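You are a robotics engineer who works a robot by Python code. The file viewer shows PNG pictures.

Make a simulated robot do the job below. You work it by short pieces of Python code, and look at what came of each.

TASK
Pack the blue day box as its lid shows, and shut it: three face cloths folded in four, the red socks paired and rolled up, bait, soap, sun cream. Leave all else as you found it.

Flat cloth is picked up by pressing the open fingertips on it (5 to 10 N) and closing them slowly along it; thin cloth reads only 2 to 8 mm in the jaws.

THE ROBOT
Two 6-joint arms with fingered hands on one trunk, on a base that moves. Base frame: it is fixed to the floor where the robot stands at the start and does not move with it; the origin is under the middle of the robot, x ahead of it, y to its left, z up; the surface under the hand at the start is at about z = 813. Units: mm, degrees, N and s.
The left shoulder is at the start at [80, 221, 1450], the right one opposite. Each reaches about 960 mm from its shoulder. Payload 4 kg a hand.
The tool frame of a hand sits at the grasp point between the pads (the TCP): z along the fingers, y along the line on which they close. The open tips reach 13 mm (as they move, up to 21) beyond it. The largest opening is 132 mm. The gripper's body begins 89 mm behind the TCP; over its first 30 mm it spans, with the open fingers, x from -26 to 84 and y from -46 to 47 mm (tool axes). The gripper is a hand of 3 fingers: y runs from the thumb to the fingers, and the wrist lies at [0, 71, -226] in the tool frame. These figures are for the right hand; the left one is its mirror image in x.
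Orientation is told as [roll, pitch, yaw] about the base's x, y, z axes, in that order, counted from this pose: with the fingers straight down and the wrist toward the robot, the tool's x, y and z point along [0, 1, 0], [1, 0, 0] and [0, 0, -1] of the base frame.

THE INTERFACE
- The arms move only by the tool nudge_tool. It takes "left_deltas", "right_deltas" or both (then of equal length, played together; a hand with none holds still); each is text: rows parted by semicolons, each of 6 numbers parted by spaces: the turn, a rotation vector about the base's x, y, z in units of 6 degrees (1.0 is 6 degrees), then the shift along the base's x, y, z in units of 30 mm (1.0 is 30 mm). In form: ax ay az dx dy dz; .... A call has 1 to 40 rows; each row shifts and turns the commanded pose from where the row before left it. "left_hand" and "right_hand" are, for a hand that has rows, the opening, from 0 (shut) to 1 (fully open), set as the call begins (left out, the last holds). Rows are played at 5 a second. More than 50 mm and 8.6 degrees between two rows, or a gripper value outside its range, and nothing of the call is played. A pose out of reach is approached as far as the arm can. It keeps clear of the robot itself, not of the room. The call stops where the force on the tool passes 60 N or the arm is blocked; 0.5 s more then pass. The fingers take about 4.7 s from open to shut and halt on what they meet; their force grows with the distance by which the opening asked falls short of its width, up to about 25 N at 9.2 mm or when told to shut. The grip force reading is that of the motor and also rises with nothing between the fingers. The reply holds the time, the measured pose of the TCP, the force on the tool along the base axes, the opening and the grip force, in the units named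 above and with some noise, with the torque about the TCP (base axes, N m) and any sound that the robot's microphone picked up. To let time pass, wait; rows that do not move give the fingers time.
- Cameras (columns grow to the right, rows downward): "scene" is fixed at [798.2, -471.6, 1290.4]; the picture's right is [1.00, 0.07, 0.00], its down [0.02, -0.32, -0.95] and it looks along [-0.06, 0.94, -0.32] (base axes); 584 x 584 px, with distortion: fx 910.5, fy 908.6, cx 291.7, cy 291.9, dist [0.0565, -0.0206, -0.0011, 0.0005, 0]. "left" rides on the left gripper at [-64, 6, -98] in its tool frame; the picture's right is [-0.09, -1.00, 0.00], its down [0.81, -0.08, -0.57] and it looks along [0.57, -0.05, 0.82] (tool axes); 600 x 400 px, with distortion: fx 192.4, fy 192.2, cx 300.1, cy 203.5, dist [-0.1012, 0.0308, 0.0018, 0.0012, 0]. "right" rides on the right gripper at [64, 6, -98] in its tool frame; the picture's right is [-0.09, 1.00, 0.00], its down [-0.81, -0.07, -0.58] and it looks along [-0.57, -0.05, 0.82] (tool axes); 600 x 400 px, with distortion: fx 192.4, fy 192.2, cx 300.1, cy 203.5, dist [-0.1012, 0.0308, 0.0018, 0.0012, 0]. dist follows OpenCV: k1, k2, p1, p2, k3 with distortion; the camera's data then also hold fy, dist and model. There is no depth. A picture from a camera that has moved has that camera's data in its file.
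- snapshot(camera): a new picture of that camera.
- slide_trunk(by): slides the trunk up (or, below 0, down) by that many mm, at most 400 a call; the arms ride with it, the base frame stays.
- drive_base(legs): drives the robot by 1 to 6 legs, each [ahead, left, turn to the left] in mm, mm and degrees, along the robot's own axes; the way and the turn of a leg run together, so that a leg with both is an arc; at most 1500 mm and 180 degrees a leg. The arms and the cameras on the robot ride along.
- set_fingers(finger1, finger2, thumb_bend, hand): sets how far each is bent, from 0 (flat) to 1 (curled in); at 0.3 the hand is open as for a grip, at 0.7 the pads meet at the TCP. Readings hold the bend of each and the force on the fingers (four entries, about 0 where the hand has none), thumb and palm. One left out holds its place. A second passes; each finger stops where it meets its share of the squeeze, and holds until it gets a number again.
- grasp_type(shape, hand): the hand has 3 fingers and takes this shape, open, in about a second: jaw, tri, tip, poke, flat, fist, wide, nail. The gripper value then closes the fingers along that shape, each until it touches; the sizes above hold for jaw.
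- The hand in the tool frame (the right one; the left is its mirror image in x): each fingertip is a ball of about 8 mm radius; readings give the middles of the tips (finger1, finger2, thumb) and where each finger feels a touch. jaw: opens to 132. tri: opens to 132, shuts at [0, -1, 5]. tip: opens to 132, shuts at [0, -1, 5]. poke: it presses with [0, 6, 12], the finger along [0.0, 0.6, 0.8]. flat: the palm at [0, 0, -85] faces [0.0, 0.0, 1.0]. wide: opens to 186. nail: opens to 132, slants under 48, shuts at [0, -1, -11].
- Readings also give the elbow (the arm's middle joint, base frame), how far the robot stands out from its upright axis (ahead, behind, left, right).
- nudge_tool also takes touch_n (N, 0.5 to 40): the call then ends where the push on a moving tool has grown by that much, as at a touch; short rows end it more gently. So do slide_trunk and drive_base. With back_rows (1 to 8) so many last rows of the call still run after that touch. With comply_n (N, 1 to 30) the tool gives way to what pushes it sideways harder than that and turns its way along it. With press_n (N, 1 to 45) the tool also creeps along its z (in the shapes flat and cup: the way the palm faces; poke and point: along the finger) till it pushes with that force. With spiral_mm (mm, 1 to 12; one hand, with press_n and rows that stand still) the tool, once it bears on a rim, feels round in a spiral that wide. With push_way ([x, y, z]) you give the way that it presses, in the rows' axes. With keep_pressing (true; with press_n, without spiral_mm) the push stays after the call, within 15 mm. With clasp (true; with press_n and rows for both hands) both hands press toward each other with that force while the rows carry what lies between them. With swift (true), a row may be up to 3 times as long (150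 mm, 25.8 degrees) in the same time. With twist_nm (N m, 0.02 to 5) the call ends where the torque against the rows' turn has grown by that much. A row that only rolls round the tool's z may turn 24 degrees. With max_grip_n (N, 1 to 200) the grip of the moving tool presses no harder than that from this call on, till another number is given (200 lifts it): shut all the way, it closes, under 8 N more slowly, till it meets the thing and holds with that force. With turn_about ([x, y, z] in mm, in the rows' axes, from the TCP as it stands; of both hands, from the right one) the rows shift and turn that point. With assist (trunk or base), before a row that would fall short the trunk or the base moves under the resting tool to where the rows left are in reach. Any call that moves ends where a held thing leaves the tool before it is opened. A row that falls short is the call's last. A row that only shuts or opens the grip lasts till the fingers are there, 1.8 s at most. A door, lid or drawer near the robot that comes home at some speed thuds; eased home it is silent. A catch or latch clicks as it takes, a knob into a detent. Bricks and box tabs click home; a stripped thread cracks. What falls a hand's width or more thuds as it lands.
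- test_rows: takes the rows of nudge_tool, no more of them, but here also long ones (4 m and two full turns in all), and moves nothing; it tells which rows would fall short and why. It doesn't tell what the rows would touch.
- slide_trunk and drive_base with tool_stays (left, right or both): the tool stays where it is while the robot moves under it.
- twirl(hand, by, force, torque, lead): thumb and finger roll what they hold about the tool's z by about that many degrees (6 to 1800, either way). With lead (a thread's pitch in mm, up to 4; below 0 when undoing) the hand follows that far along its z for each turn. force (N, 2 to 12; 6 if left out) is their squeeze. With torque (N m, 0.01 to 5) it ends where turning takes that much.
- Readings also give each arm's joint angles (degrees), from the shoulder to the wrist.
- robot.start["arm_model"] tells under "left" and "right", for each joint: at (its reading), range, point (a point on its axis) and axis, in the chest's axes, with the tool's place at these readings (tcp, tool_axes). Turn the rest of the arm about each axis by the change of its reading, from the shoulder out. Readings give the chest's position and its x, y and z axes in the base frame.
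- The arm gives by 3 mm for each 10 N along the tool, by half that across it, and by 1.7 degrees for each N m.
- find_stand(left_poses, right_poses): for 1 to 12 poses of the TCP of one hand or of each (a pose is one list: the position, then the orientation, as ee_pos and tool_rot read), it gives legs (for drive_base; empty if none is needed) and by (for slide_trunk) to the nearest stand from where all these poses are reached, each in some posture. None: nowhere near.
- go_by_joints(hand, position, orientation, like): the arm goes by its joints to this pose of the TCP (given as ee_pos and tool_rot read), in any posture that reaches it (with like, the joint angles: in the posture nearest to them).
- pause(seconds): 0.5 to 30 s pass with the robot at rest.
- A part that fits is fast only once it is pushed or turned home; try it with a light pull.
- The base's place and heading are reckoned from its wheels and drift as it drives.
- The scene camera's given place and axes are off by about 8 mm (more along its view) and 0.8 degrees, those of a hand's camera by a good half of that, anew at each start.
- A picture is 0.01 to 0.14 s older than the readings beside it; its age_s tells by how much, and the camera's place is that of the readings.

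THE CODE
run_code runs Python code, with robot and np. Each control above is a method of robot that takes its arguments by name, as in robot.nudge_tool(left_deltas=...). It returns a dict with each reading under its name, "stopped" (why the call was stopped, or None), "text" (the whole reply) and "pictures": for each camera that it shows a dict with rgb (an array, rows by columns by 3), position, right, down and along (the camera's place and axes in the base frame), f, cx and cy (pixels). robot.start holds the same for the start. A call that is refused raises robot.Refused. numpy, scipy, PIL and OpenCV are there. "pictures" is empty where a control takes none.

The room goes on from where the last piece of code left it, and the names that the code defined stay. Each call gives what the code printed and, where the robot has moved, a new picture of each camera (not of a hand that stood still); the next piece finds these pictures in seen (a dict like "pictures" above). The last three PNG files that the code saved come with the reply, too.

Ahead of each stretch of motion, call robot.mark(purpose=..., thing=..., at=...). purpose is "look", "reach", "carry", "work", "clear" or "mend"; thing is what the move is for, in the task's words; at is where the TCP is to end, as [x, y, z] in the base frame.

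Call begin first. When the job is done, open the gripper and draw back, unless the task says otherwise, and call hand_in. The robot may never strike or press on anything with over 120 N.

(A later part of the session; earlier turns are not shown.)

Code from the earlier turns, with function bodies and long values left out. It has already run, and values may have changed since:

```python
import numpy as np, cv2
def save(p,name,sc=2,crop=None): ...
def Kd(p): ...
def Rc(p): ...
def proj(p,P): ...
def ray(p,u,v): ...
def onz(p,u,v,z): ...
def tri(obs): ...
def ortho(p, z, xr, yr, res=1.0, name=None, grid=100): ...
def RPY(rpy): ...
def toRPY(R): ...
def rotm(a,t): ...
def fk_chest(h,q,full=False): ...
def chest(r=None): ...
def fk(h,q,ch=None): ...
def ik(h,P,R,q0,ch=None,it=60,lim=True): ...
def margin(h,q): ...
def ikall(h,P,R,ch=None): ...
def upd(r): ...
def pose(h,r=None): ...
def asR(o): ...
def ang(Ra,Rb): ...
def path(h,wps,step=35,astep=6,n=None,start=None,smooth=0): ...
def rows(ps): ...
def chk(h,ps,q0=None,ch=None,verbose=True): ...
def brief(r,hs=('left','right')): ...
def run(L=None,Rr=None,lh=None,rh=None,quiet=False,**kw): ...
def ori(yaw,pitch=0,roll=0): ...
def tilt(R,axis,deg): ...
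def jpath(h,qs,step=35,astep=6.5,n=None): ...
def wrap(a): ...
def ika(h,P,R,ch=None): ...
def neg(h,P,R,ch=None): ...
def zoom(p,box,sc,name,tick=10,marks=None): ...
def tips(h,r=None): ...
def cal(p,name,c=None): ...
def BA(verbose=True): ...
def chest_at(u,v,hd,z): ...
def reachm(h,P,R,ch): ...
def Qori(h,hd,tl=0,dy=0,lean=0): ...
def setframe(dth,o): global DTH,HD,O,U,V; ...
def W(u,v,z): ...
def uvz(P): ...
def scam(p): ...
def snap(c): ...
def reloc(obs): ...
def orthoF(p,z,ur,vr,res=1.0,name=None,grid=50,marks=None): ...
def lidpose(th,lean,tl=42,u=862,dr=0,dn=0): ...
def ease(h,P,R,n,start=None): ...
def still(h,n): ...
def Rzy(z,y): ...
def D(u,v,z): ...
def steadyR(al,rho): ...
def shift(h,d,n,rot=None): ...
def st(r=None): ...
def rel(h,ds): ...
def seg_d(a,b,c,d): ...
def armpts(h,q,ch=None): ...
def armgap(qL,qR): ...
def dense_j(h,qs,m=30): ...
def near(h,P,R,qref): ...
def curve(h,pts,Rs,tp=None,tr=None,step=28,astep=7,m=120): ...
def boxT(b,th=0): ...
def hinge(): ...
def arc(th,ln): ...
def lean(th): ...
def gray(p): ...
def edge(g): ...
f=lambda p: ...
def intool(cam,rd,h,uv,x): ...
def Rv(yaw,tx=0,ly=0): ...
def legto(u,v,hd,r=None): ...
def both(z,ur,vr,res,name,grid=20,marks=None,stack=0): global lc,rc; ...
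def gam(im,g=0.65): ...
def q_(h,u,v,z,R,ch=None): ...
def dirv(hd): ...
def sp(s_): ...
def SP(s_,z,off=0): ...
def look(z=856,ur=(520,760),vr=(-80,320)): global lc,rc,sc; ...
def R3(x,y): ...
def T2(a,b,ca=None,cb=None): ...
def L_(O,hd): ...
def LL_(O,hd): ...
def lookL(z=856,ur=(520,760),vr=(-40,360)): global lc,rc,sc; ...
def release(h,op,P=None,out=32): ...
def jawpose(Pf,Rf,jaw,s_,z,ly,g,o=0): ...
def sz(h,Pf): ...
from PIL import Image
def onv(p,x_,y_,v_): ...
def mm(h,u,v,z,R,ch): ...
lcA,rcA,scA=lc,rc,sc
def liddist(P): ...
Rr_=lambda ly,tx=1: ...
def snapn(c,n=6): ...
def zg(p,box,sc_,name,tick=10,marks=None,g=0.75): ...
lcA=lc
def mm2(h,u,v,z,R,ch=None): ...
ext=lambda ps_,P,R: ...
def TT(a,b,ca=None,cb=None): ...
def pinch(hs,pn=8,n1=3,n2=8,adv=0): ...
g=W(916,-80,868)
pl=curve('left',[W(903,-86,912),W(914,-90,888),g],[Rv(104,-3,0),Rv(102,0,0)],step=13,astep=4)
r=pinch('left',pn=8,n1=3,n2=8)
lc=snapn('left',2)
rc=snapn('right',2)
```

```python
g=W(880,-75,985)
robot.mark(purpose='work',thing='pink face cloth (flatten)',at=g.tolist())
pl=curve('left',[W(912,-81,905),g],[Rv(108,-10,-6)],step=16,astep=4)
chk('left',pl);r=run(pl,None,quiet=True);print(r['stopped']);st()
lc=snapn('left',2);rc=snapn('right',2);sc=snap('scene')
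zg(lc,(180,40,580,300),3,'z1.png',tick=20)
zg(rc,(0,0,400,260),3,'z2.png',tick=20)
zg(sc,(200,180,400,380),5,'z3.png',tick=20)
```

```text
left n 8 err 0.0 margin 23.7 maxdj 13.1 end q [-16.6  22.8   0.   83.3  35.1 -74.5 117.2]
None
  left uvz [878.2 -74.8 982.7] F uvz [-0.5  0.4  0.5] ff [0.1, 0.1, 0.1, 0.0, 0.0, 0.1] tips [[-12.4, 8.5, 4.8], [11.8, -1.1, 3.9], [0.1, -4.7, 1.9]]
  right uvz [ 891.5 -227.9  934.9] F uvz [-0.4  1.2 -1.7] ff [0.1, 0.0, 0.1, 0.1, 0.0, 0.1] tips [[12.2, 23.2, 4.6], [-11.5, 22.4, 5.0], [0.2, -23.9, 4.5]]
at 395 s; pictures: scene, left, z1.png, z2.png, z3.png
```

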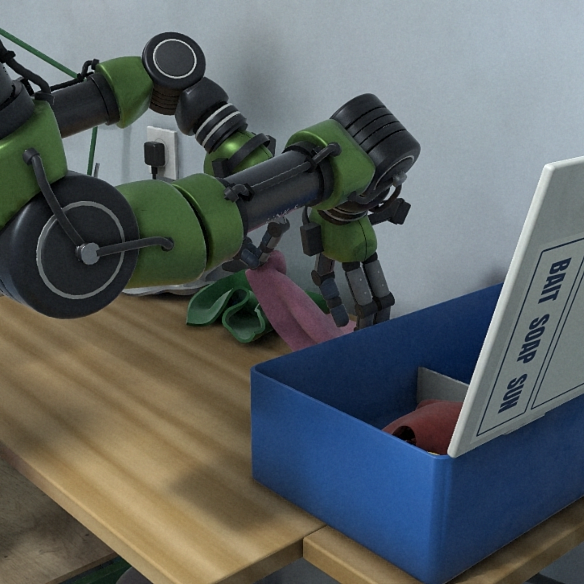

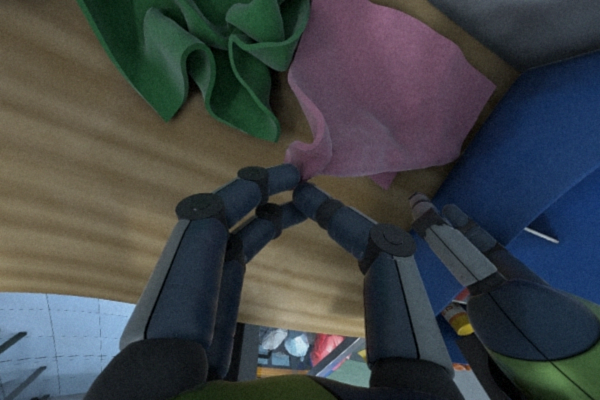

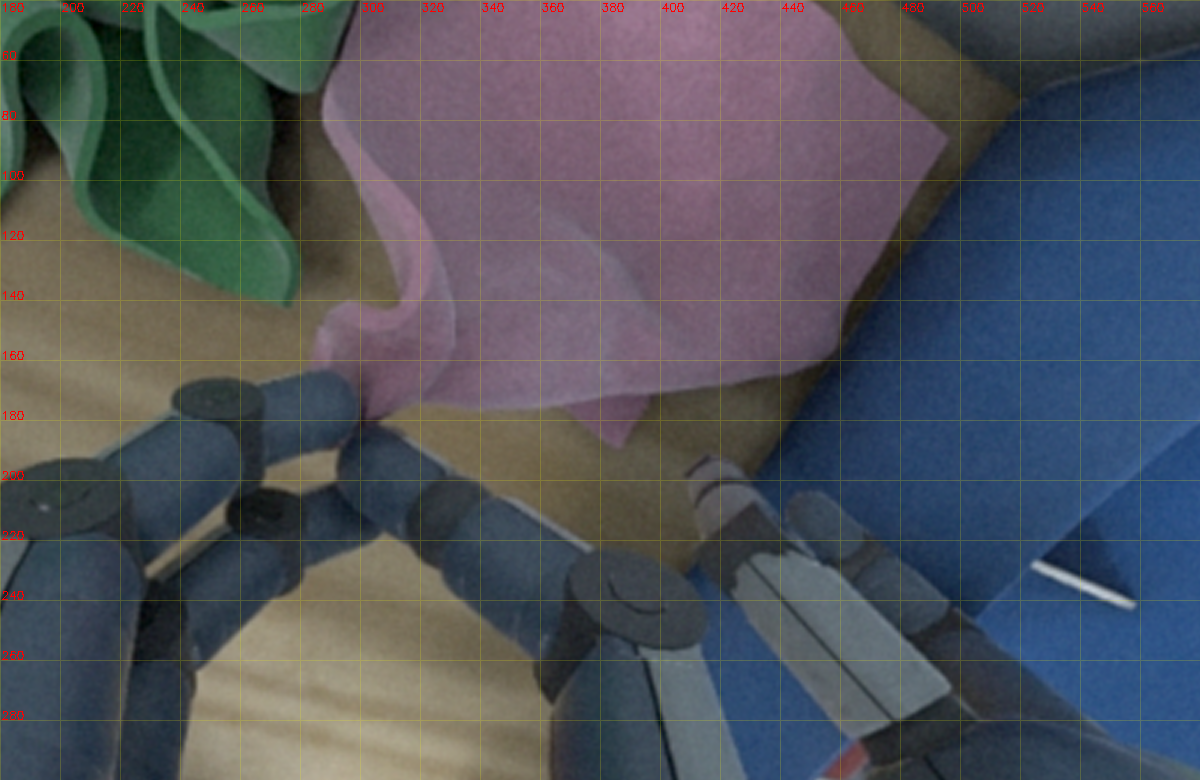

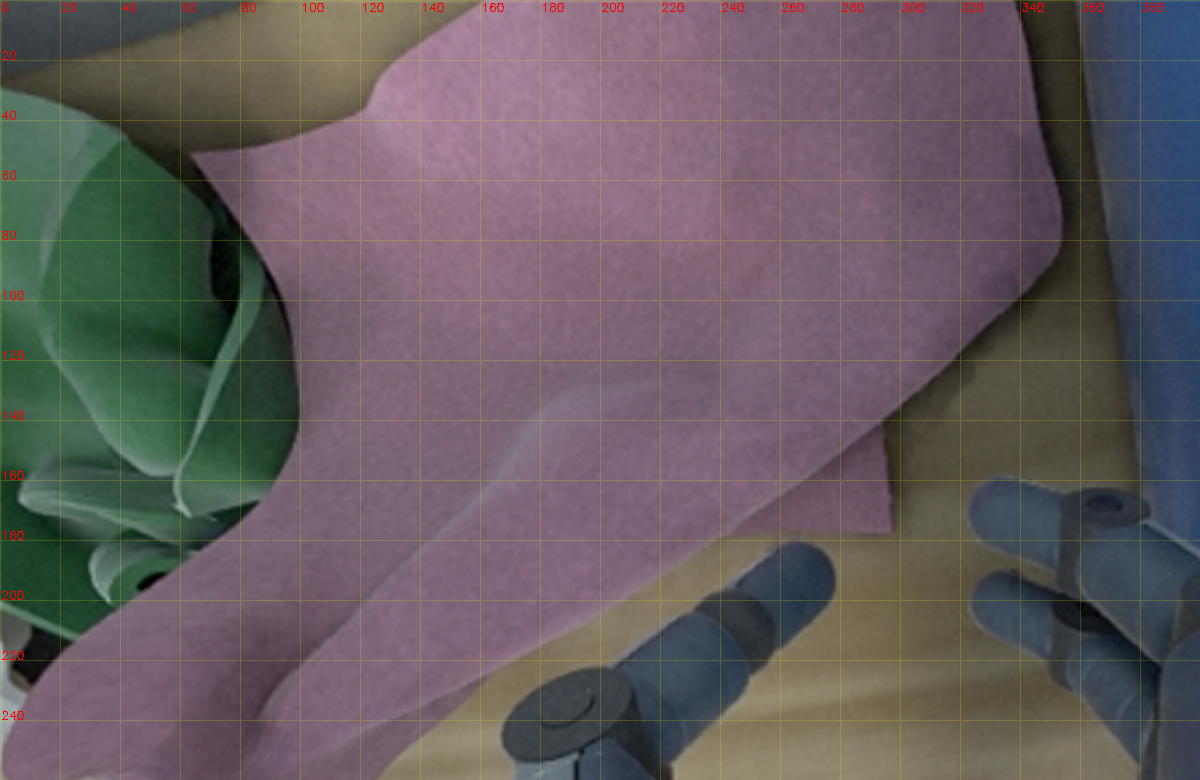

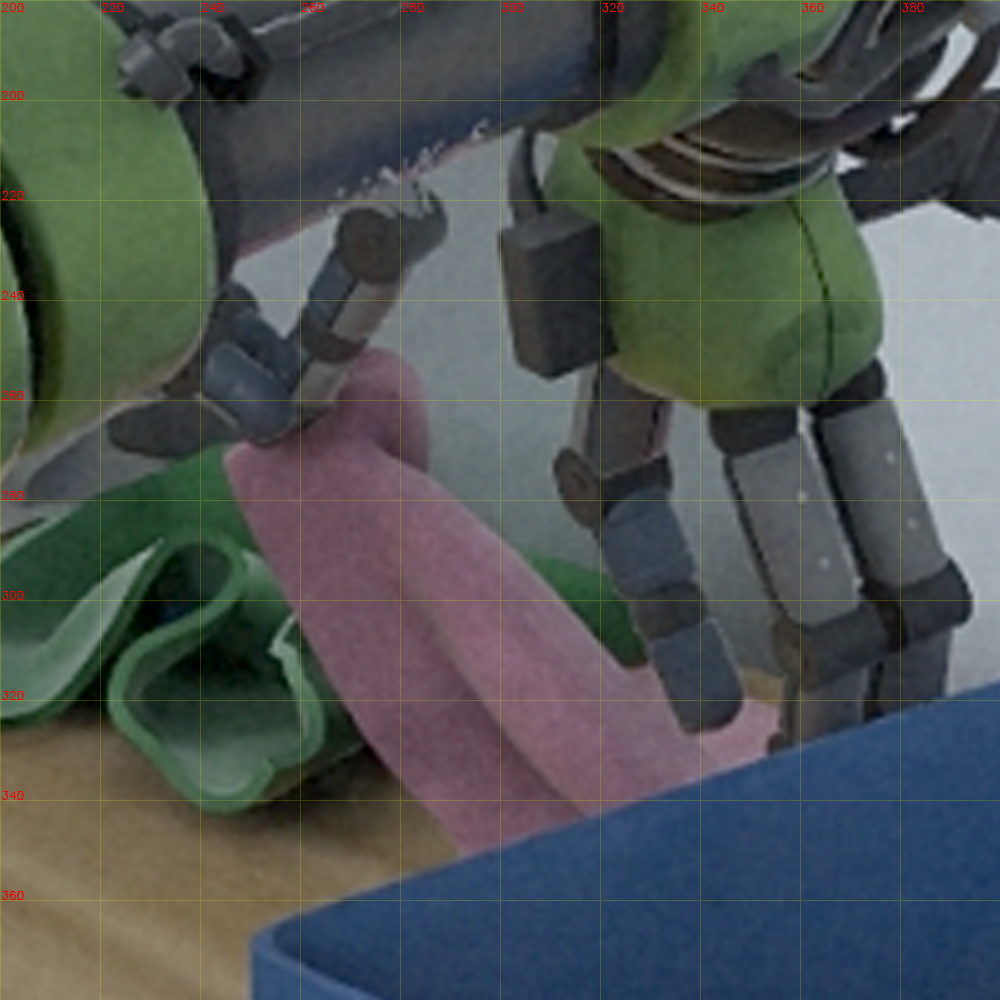

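```python
print('R corner',TT((387,189),(297,177)))
print('far R',uvz(onz(lc,495,87,853)),'far L',uvz(onz(rc,65,51,853)),uvz(onz(rc,65,51,870)))
print('fold end',TT((457,158),(353,84)))
a=orthoF(lc,855,(840,1090),(-320,20),0.5,None,20);b=orthoF(rc,855,(840,1090),(-320,20),0.5,None,20);Image.fromarray(gam(np.concatenate([a,b],1))).save('o.png')
print(uvz(lc['position']),uvz(rc['position']))
```

```text
R corner ([885.0, -218.0, 860.0], [0.4, 0.4])
far R [1053.9 -284.9  853. ] far L [1054.6  -36.2  853. ] [1044.   -54.6  870. ]
fold end ([957.0, -285.0, 867.0], [3.9, 3.9])
[ 917.8  -48.1 1088. ] [ 931.7 -247.8 1048.9]
at 395 s; pictures: o.png
```

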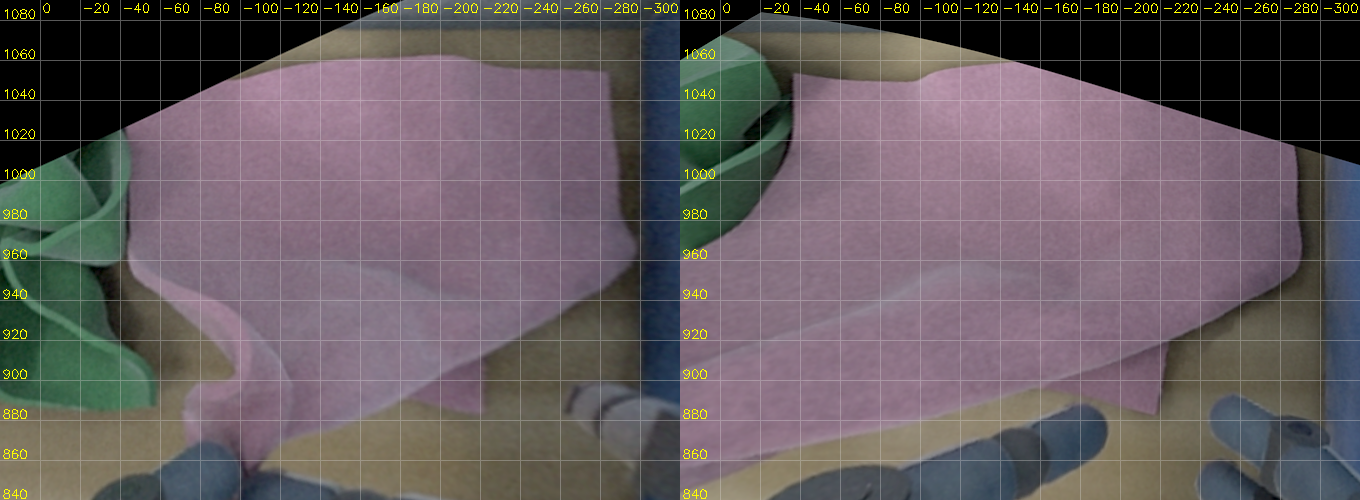

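```python
gR=W(882,-202,892);gL=W(915,-68,978)
robot.mark(purpose='reach',thing='pink face cloth',at=W(896,-195,867).tolist())
pr=path('right',[(gR,Rv(-100,3,-2))],n=4);pl=path('left',[(gL,Rv(108,-10,-10))],n=4)
QR=chk('right',pr);QL=chk('left',pl);print([round(armgap(a,b)) for a,b in zip(QL,QR)])
t_=robot.test_rows(left_deltas=rows(pl+[pl[-1]]),right_deltas=rows(ext(pr,W(897,-194,867),Rv(-100,0,0))));print(t_['text'])
if 'every row is in reach' in t_['text']:
    r=run(pl,pr,rh=0.2,quiet=True);print(r['stopped']);st()
    lc=snapn('left',2);rc=snapn('right',2)
    zg(lc,(240,100,520,300),4,'z1.png',tick=20)
    zg(rc,(160,60,440,260),4,'z2.png',tick=20)
    a=orthoF(lc,858,(850,960),(-270,-120),0.25,None,10);b=orthoF(rc,858,(850,960),(-270,-120),0.25,None,10);Image.fromarray(gam(np.concatenate([a,b],1))).save('o.png')
```

```text
right n 4 err 0.0 margin 34.1 maxdj 3.6 end q [ -1.3  22.7   0.   69.5  40.3 -79.8 100.5]
left n 4 err 0.0 margin 40.5 maxdj 2.3 end q [-13.6  26.7   0.   74.8  41.1 -71.  110.8]
[154, 150, 146, 143, 141]
every row is in reach
left fingertips at the last pose, as now bent (base frame): [[670.0, 636.0, 974.0], [668.0, 610.0, 973.0], [676.0, 619.0, 977.0]]
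right fingertips at the last pose, as now bent (base frame): [[776.0, 512.0, 862.0], [757.0, 497.0, 862.0], [738.0, 542.0, 863.0]]
None
  left uvz [915.1 -67.4 978. ] F uvz [-0.5  0.1  0.5] ff [0.0, 0.0, 0.1, 0.1, 0.1, 0.0] tips [[-12.4, 8.5, 4.8], [11.8, -1.1, 3.9], [0.1, -4.7, 1.9]]
  right uvz [ 882.4 -201.9  892.2] F uvz [-0.2  0.9 -1. ] ff [0.0, 0.0, 0.1, 0.0, 0.0, 0.1] tips [[12.1, 21.3, 5.0], [-12.1, 21.0, 4.3], [0.3, -23.3, 4.4]]
at 397 s; pictures: scene, right, left, z1.png, z2.png, o.png
```

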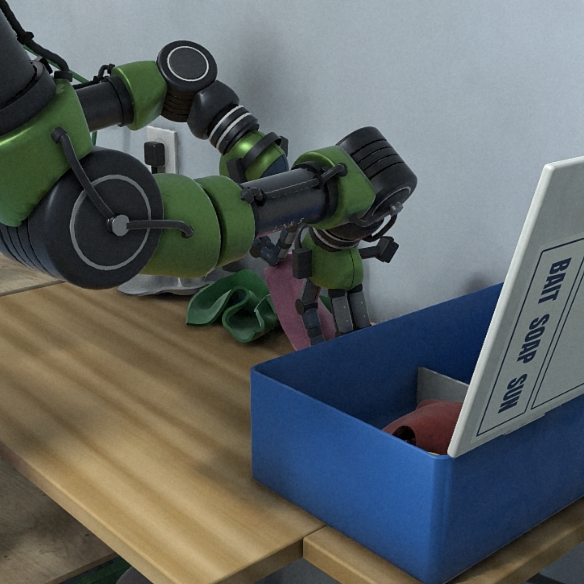

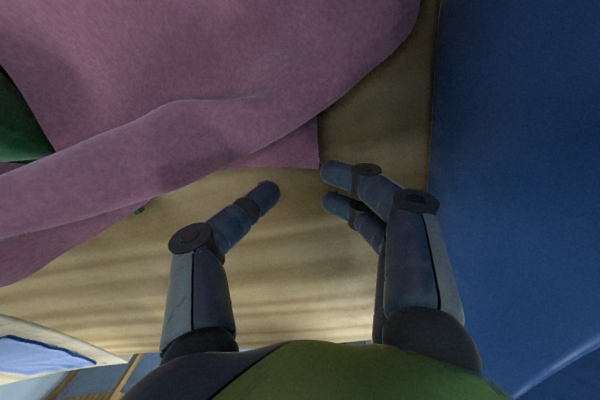

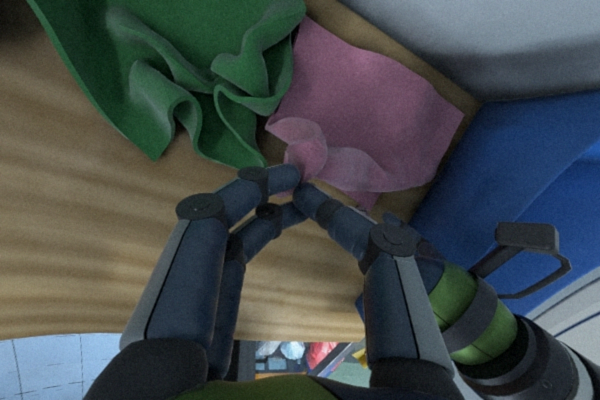

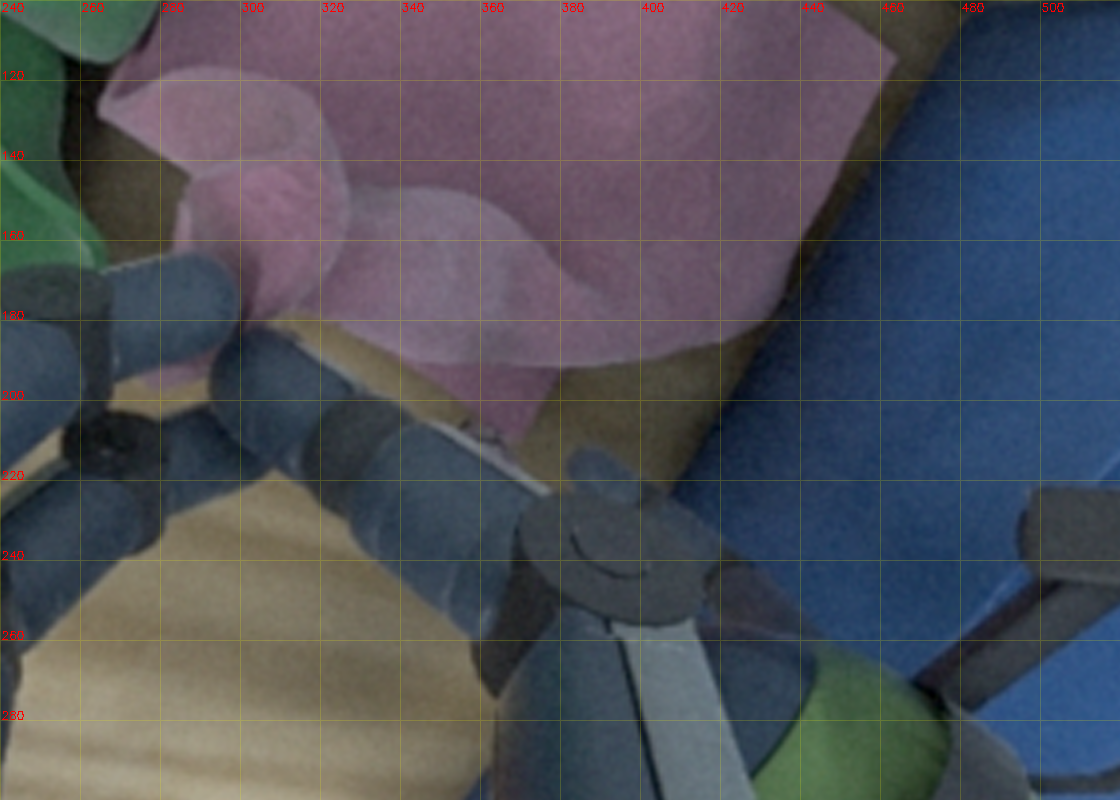

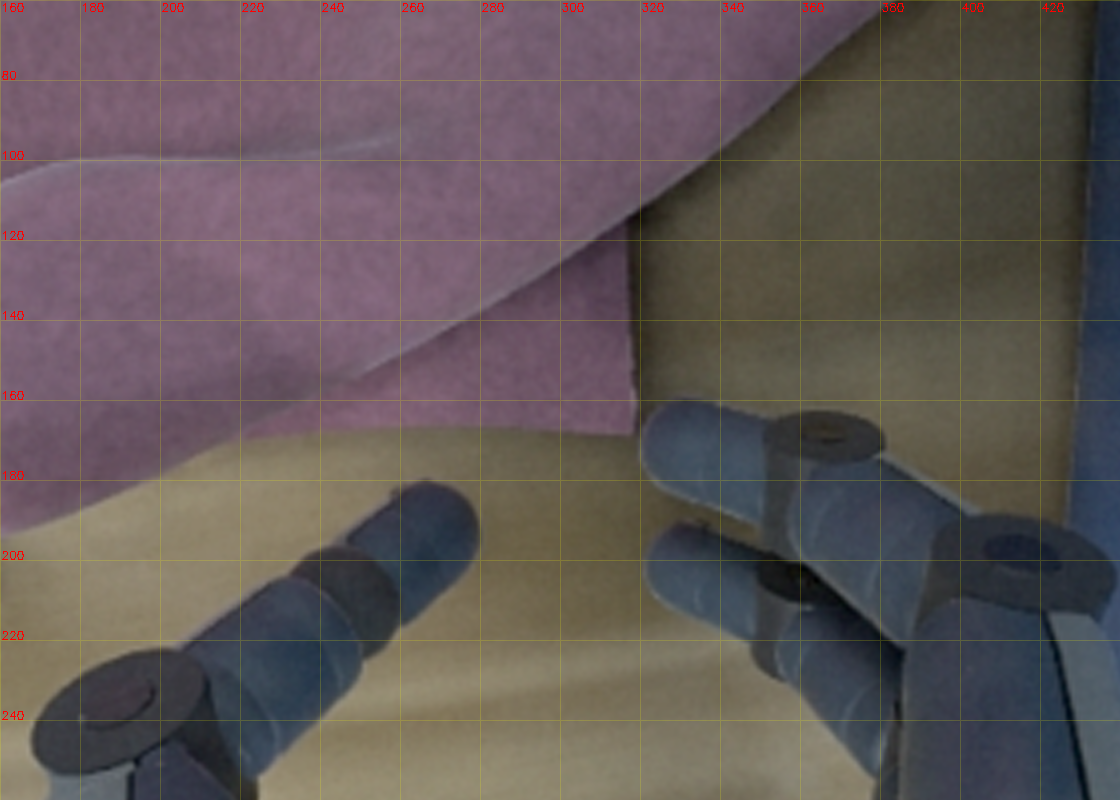

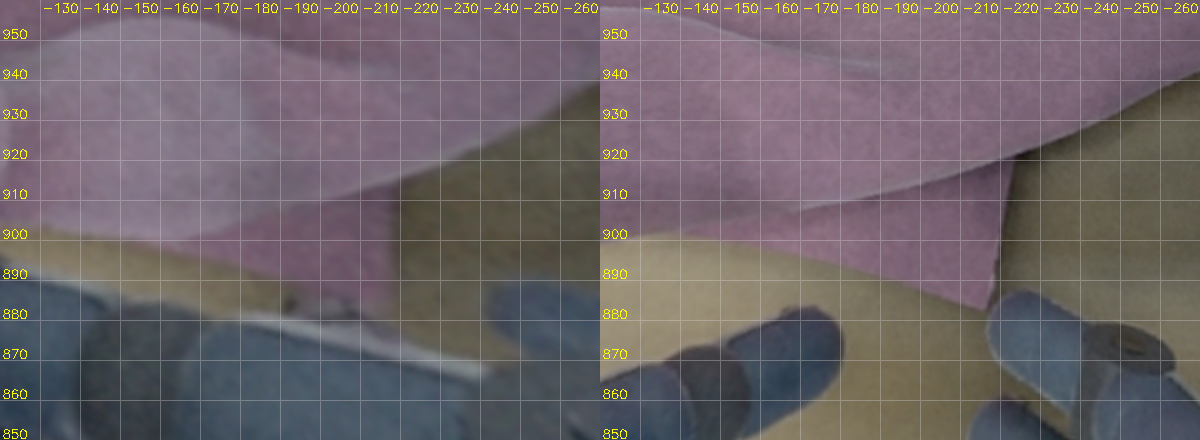

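```python
pr=curve('right',[W(889,-194,875),W(899,-190,869)],[Rv(-103,0,0)],step=9,astep=3)
r=run(None,pr,quiet=True);print(r['stopped'])
r=pinch('right',pn=8,n1=3,n2=7)
lc=snapn('left',2);rc=snapn('right',2)
zg(rc,(160,60,440,260),4,'z2.png',tick=20)
```

```text
None
pressed [('right', [898.7, -189.6, 866.4])] None
t 401.1 stopped: None
right pos [751.3, 526.2, 864.1] rot [0.4, 0.2, -55.5] F [0.0, -1.5, 7.7] gap 8.8 grip 25.3 q [-2.9, 27.6, 0.0, 57.9, 39.3, -74.0, 101.5]
  left uvz [914.8 -67.4 978. ] F uvz [-0.5 -0.1 -0.2] ff [0.0, 0.1, 0.0, 0.0, 0.1, 0.1] tips [[-12.4, 8.5, 4.8], [11.8, -1.1, 3.9], [0.1, -4.7, 1.9]]
  right uvz [ 899.2 -190.   864.1] F uvz [-0.9 -0.   6.9] ff [0.0, 0.0, 0.1, 0.1, 0.0, 0.0] tips [[12.2, 8.2, 1.8], [-11.9, 2.2, 0.9], [0.1, -4.8, -0.5]]
at 401 s; pictures: scene, right, z2.png
```

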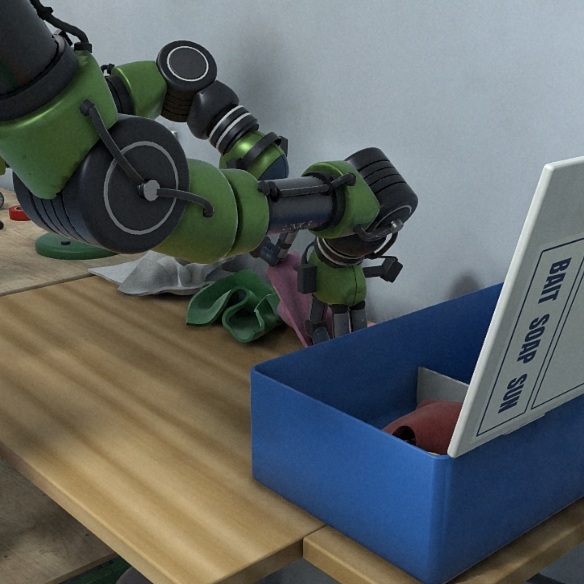

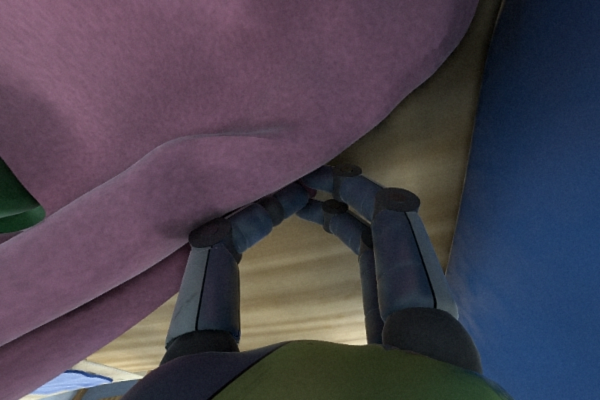

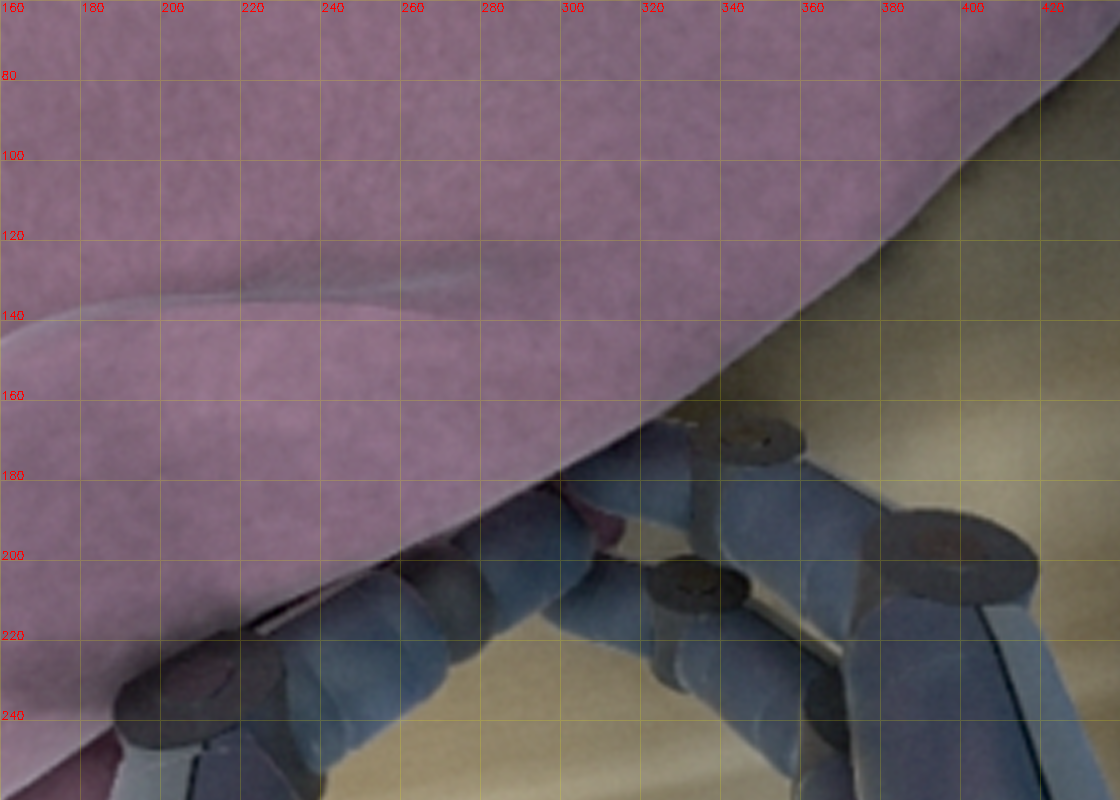

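```python
gR=W(815,-212,975);gL=W(815,-45,975)
robot.mark(purpose='work',thing='pink face cloth (flatten)',at=gR.tolist())
pr=curve('right',[W(885,-192,890),W(855,-202,940),gR],[Rv(-115,8,-10)],step=18,astep=4)
pl=path('left',[(gL,Rv(115,-10,-10))],n=len(pr)-1)
QR=chk('right',pr);QL=chk('left',pl);print([round(armgap(a,b)) for a,b in zip(QL,QR)])
r=run(pl,pr,quiet=True);print(r['stopped']);st()
lc=snapn('left',2);rc=snapn('right',2);sc=snap('scene')
zg(lc,(200,0,600,280),3,'z1.png',tick=20)
zg(rc,(0,0,400,280),3,'z2.png',tick=20)
```

```text
right n 8 err 0.0 margin 35.9 maxdj 8.2 end q [  0.4   5.5   0.  104.6  40.3 -78.9 117.6]
left n 8 err 0.0 margin 42.8 maxdj 3.6 end q [-14.4   9.3   0.   99.4  35.6 -72.  121.8]
[124, 129, 134, 139, 145, 151, 156, 161, 167]
None
  left uvz [815.1 -45.3 974.6] F uvz [-0.1 -0.1  0.5] ff [0.1, 0.0, 0.1, 0.0, 0.0, 0.0] tips [[-12.6, 7.8, 4.7], [11.8, -1.1, 3.9], [0.1, -4.7, 1.9]]
  right uvz [ 814.3 -212.3  971.9] F uvz [-0.   0.9 -1.7] ff [0.0, 0.0, 0.0, 0.1, 0.0, 0.0] tips [[12.8, 8.5, 3.8], [-12.6, 1.2, 0.5], [0.0, -2.6, -0.3]]
at 404 s; pictures: scene, right, left, z1.png, z2.png
```

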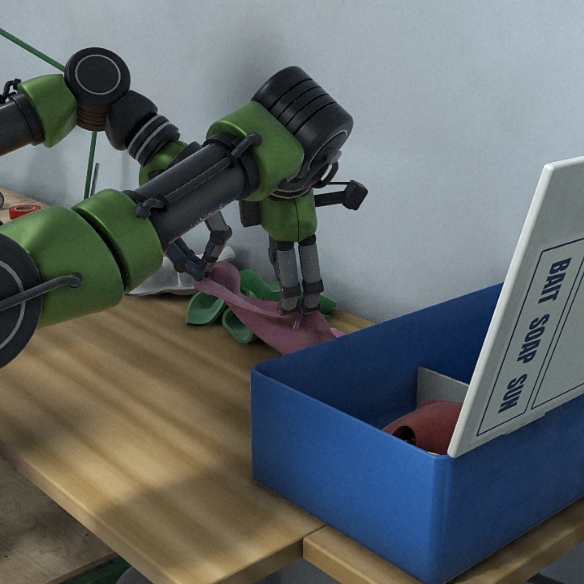

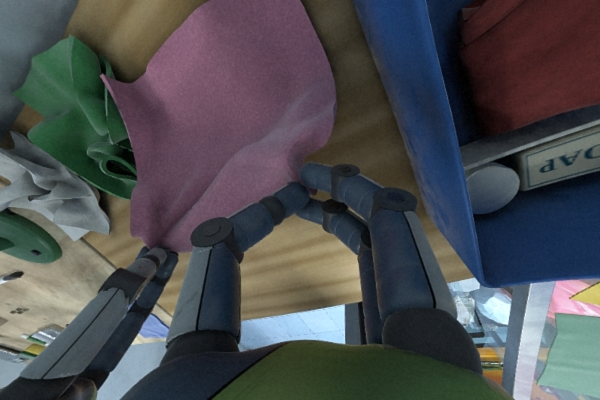

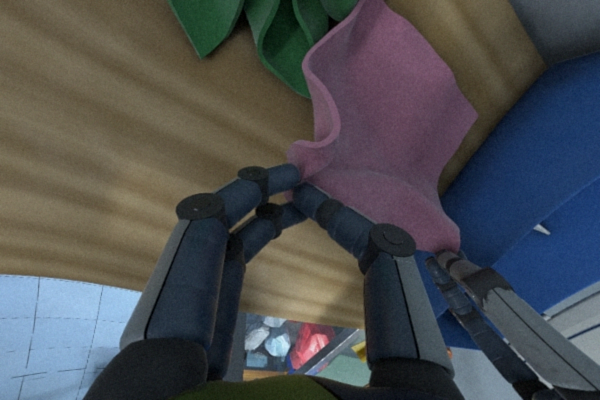

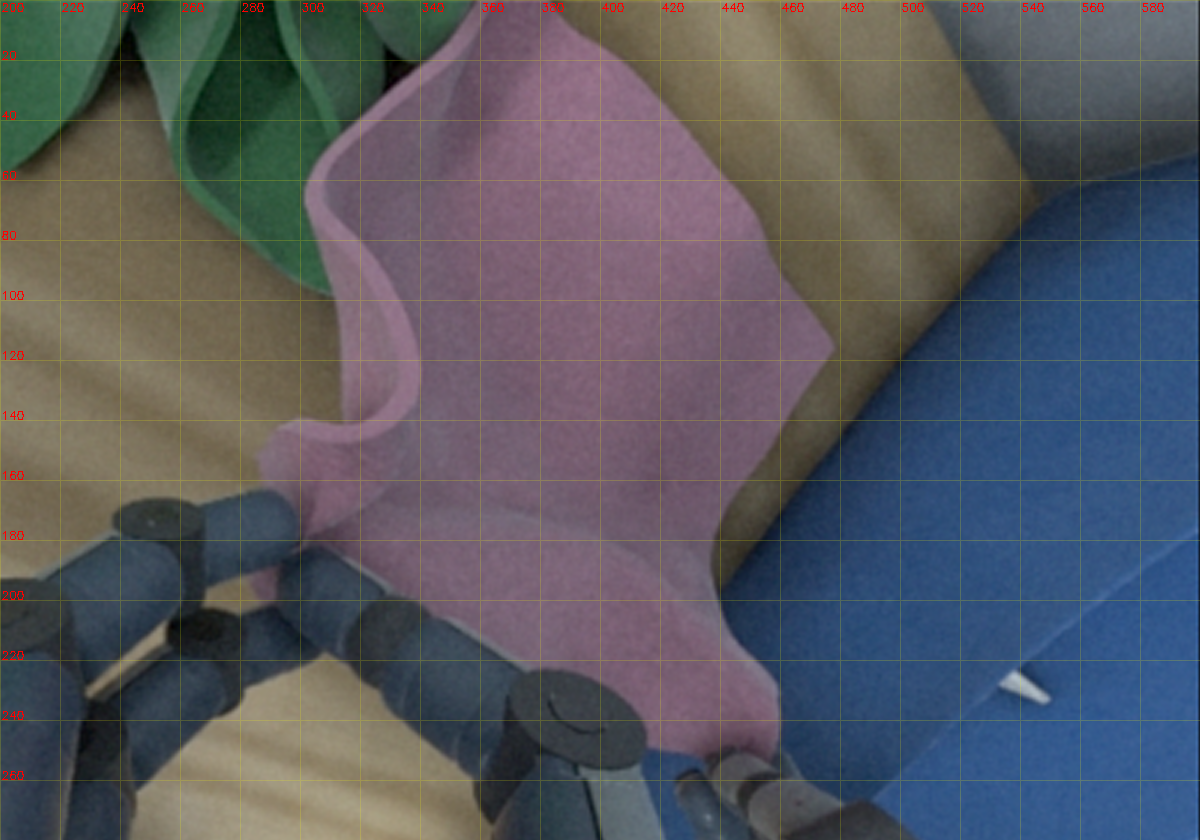

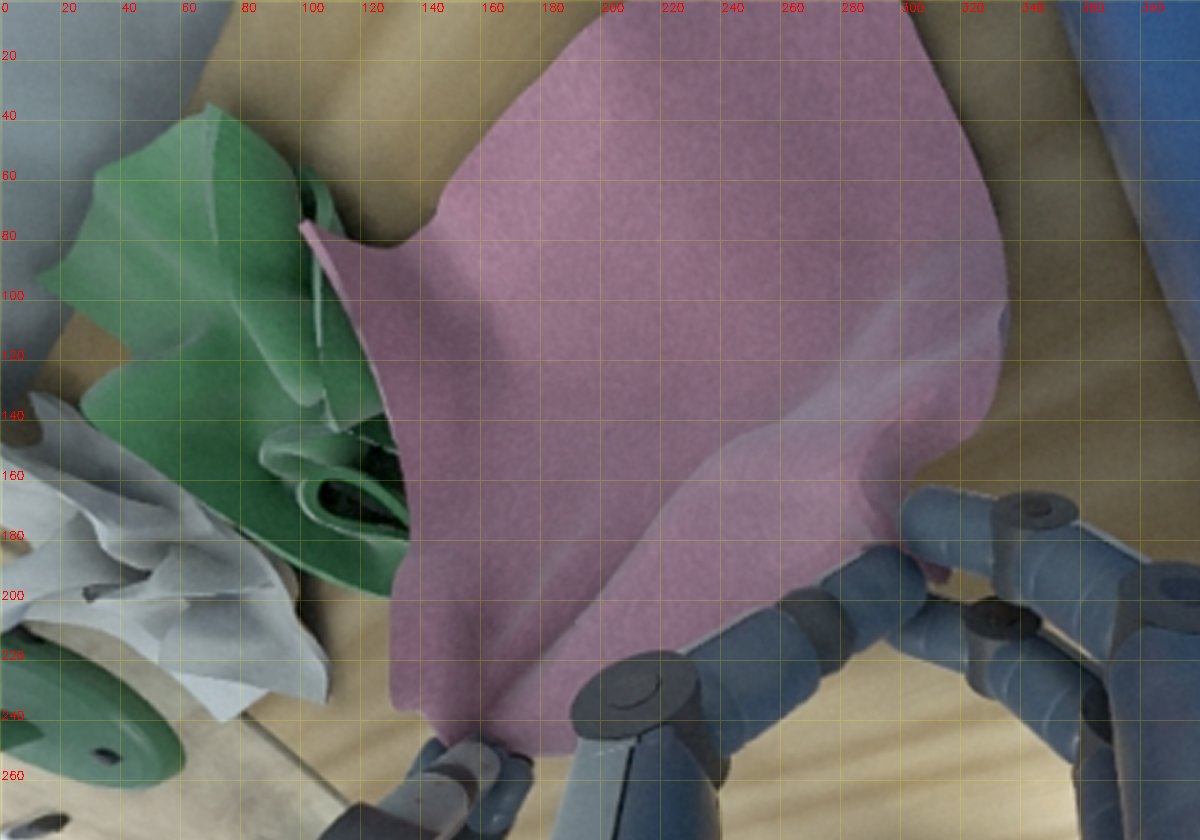

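```python
gR=W(668,-232,968);gL=W(668,-42,968)
pr=curve('right',[W(745,-226,970),gR],[Rv(-112,12,-8)],step=22,astep=4)
pl=curve('left',[W(745,-44,970),gL],[Rv(112,-12,-8)],step=22,astep=4)
QR=chk('right',pr);QL=chk('left',pl);print([round(armgap(a,b)) for a,b in zip(QL,QR)],uvz(armpts('right',QR[-1])['el']))
robot.mark(purpose='work',thing='pink face cloth (flatten)',at=gR.tolist())
r=run(pl,pr,quiet=True);print(r['stopped']);st()
lc=snapn('left',2);rc=snapn('right',2);sc=snap('scene')
zg(lc,(200,0,600,280),3,'z1.png',tick=20)
zg(rc,(0,0,400,280),3,'z2.png',tick=20)
zg(sc,(60,240,320,440),4,'z3.png',tick=20)
```

```text
right n 7 err 0.0 margin 19.9 maxdj 3.8 end q [  1.1 -18.3   0.  127.1  39.2 -78.6 111.6]
left n 7 err 0.0 margin 25.0 maxdj 3.6 end q [-20.5 -12.2   0.  122.   31.1 -71.3 124.2]
[167, 172, 177, 181, 184, 187, 189, 190] [ 253.2 -322.2 1102.4]
None
  left uvz [667.9 -42.4 968.2] F uvz [-0.1 -1.5  0.5] ff [0.1, 0.0, 0.0, 0.1, 0.0, 0.1] tips [[-12.6, 7.8, 4.7], [11.8, -1.1, 3.9], [0.1, -4.7, 1.9]]
  right uvz [ 668.1 -230.9  968.4] F uvz [-0.5  2.5 -0.8] ff [0.0, 0.0, 0.0, 0.0, 0.0, 0.0] tips [[12.8, 8.5, 3.8], [-12.6, 1.2, 0.5], [-0.2, -4.7, -0.2]]
at 406 s; pictures: scene, right, left, z1.png, z2.png, z3.png
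```

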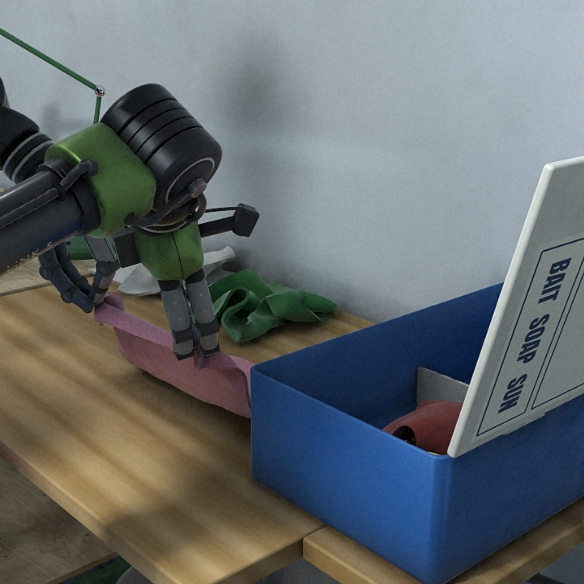

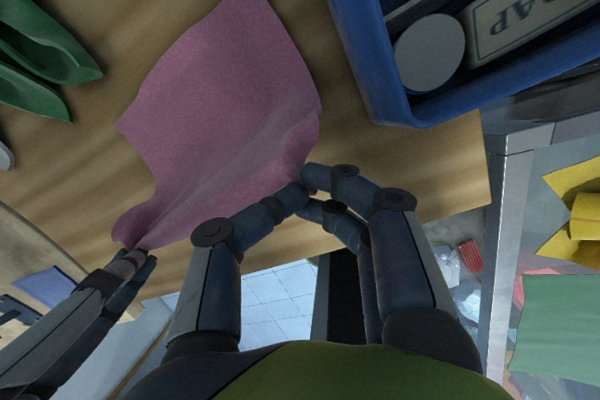

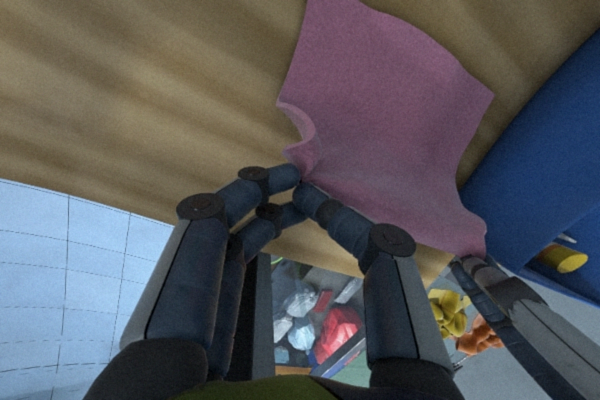

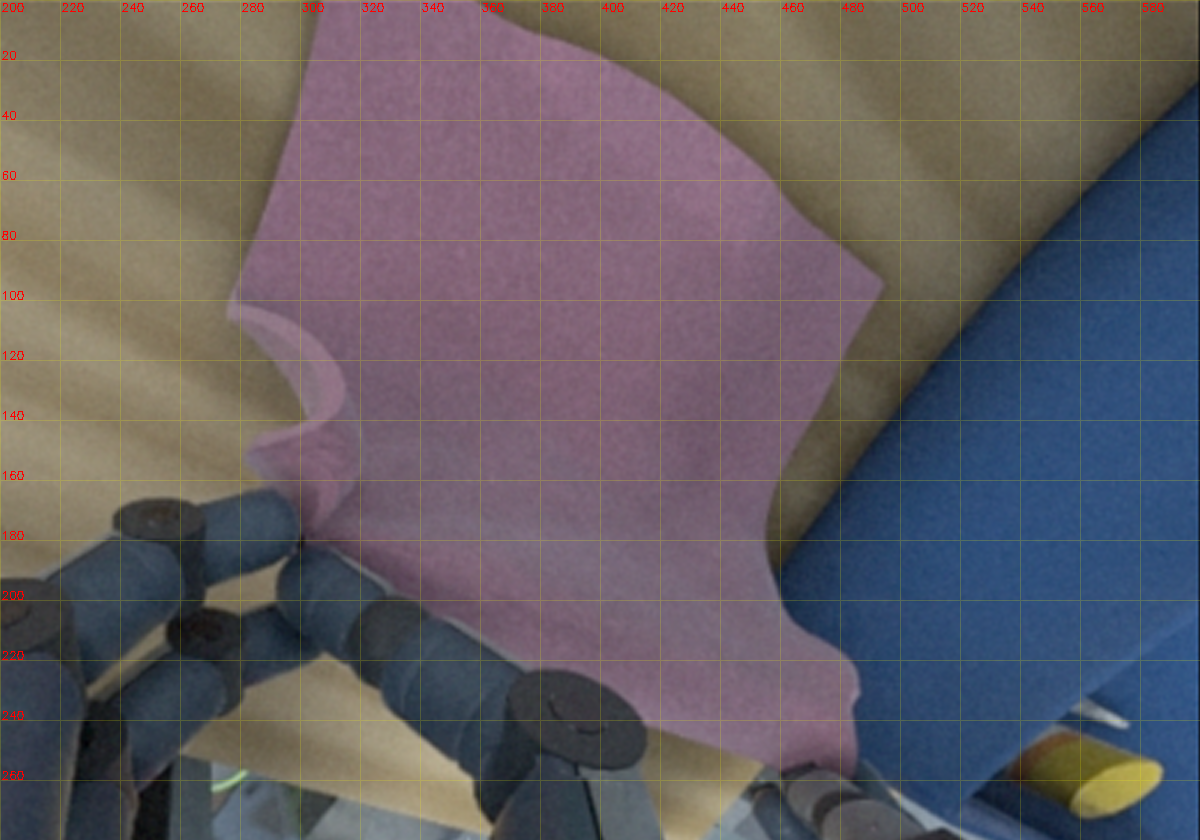

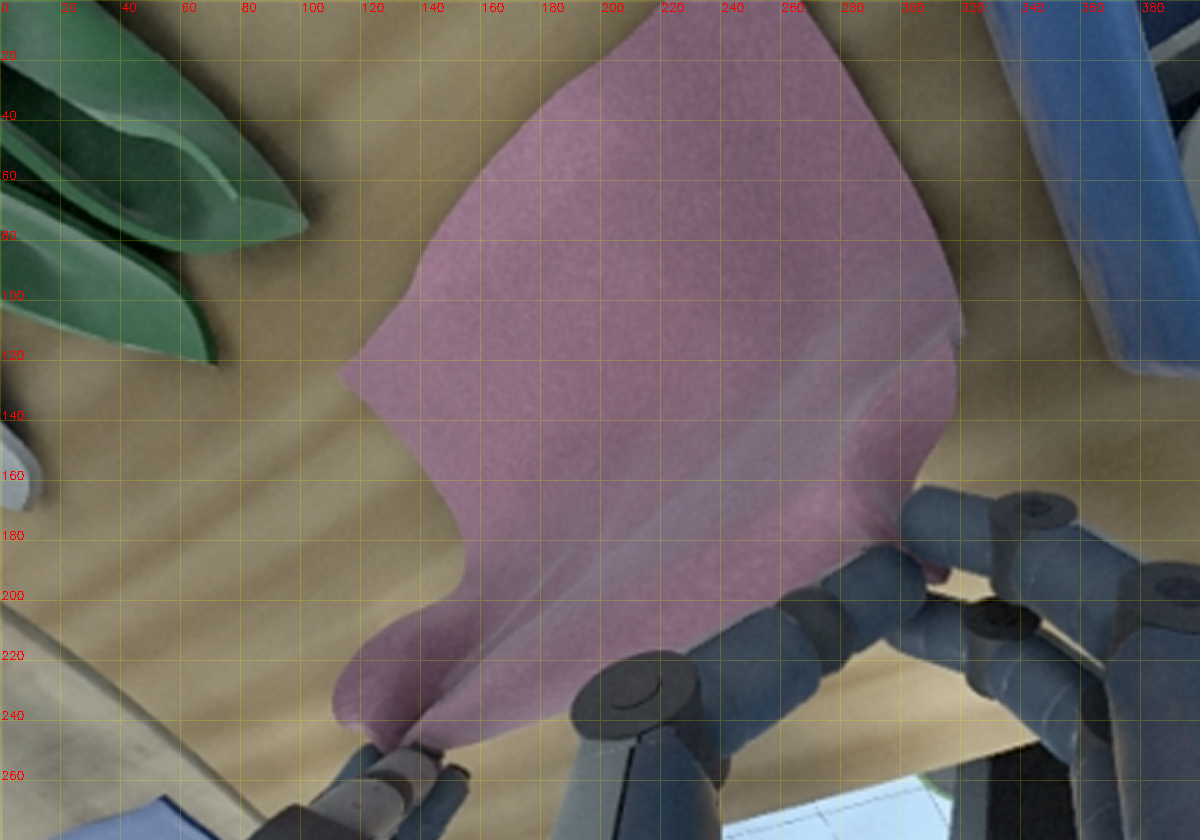

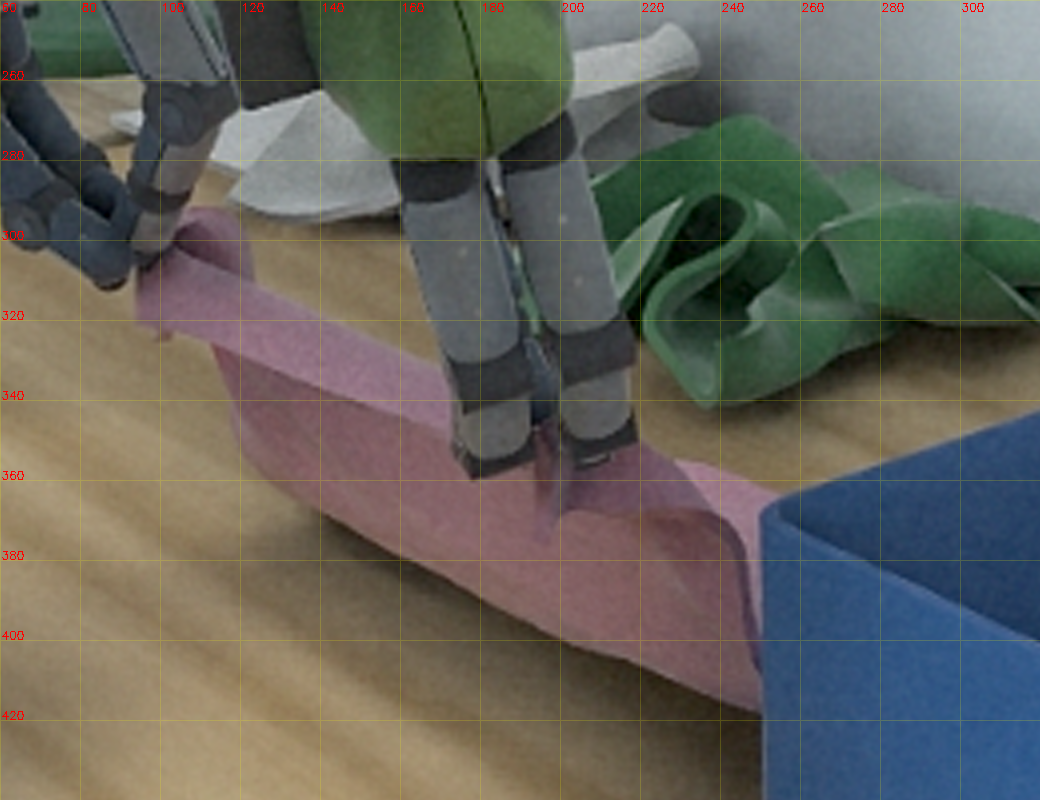

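```python
print('far R',uvz(onz(lc,494.5,95,853)),'far L',uvz(onz(rc,113,125,853)))
a=orthoF(lc,853,(620,900),(-320,40),0.55,None,20);b=orthoF(rc,853,(620,900),(-320,40),0.55,None,20);Image.fromarray(gam(np.concatenate([a,b],1))).save('o.png')
print('tipL',T2((100,324),(131,238),sc,rc))
```

```text
far R [ 856.6 -251.9  853. ] far L [833.2   6.8 853. ]
tipL (array([688.9, -16.9, 931.3]), [8.5, 8.5])
at 406 s; pictures: o.png
```

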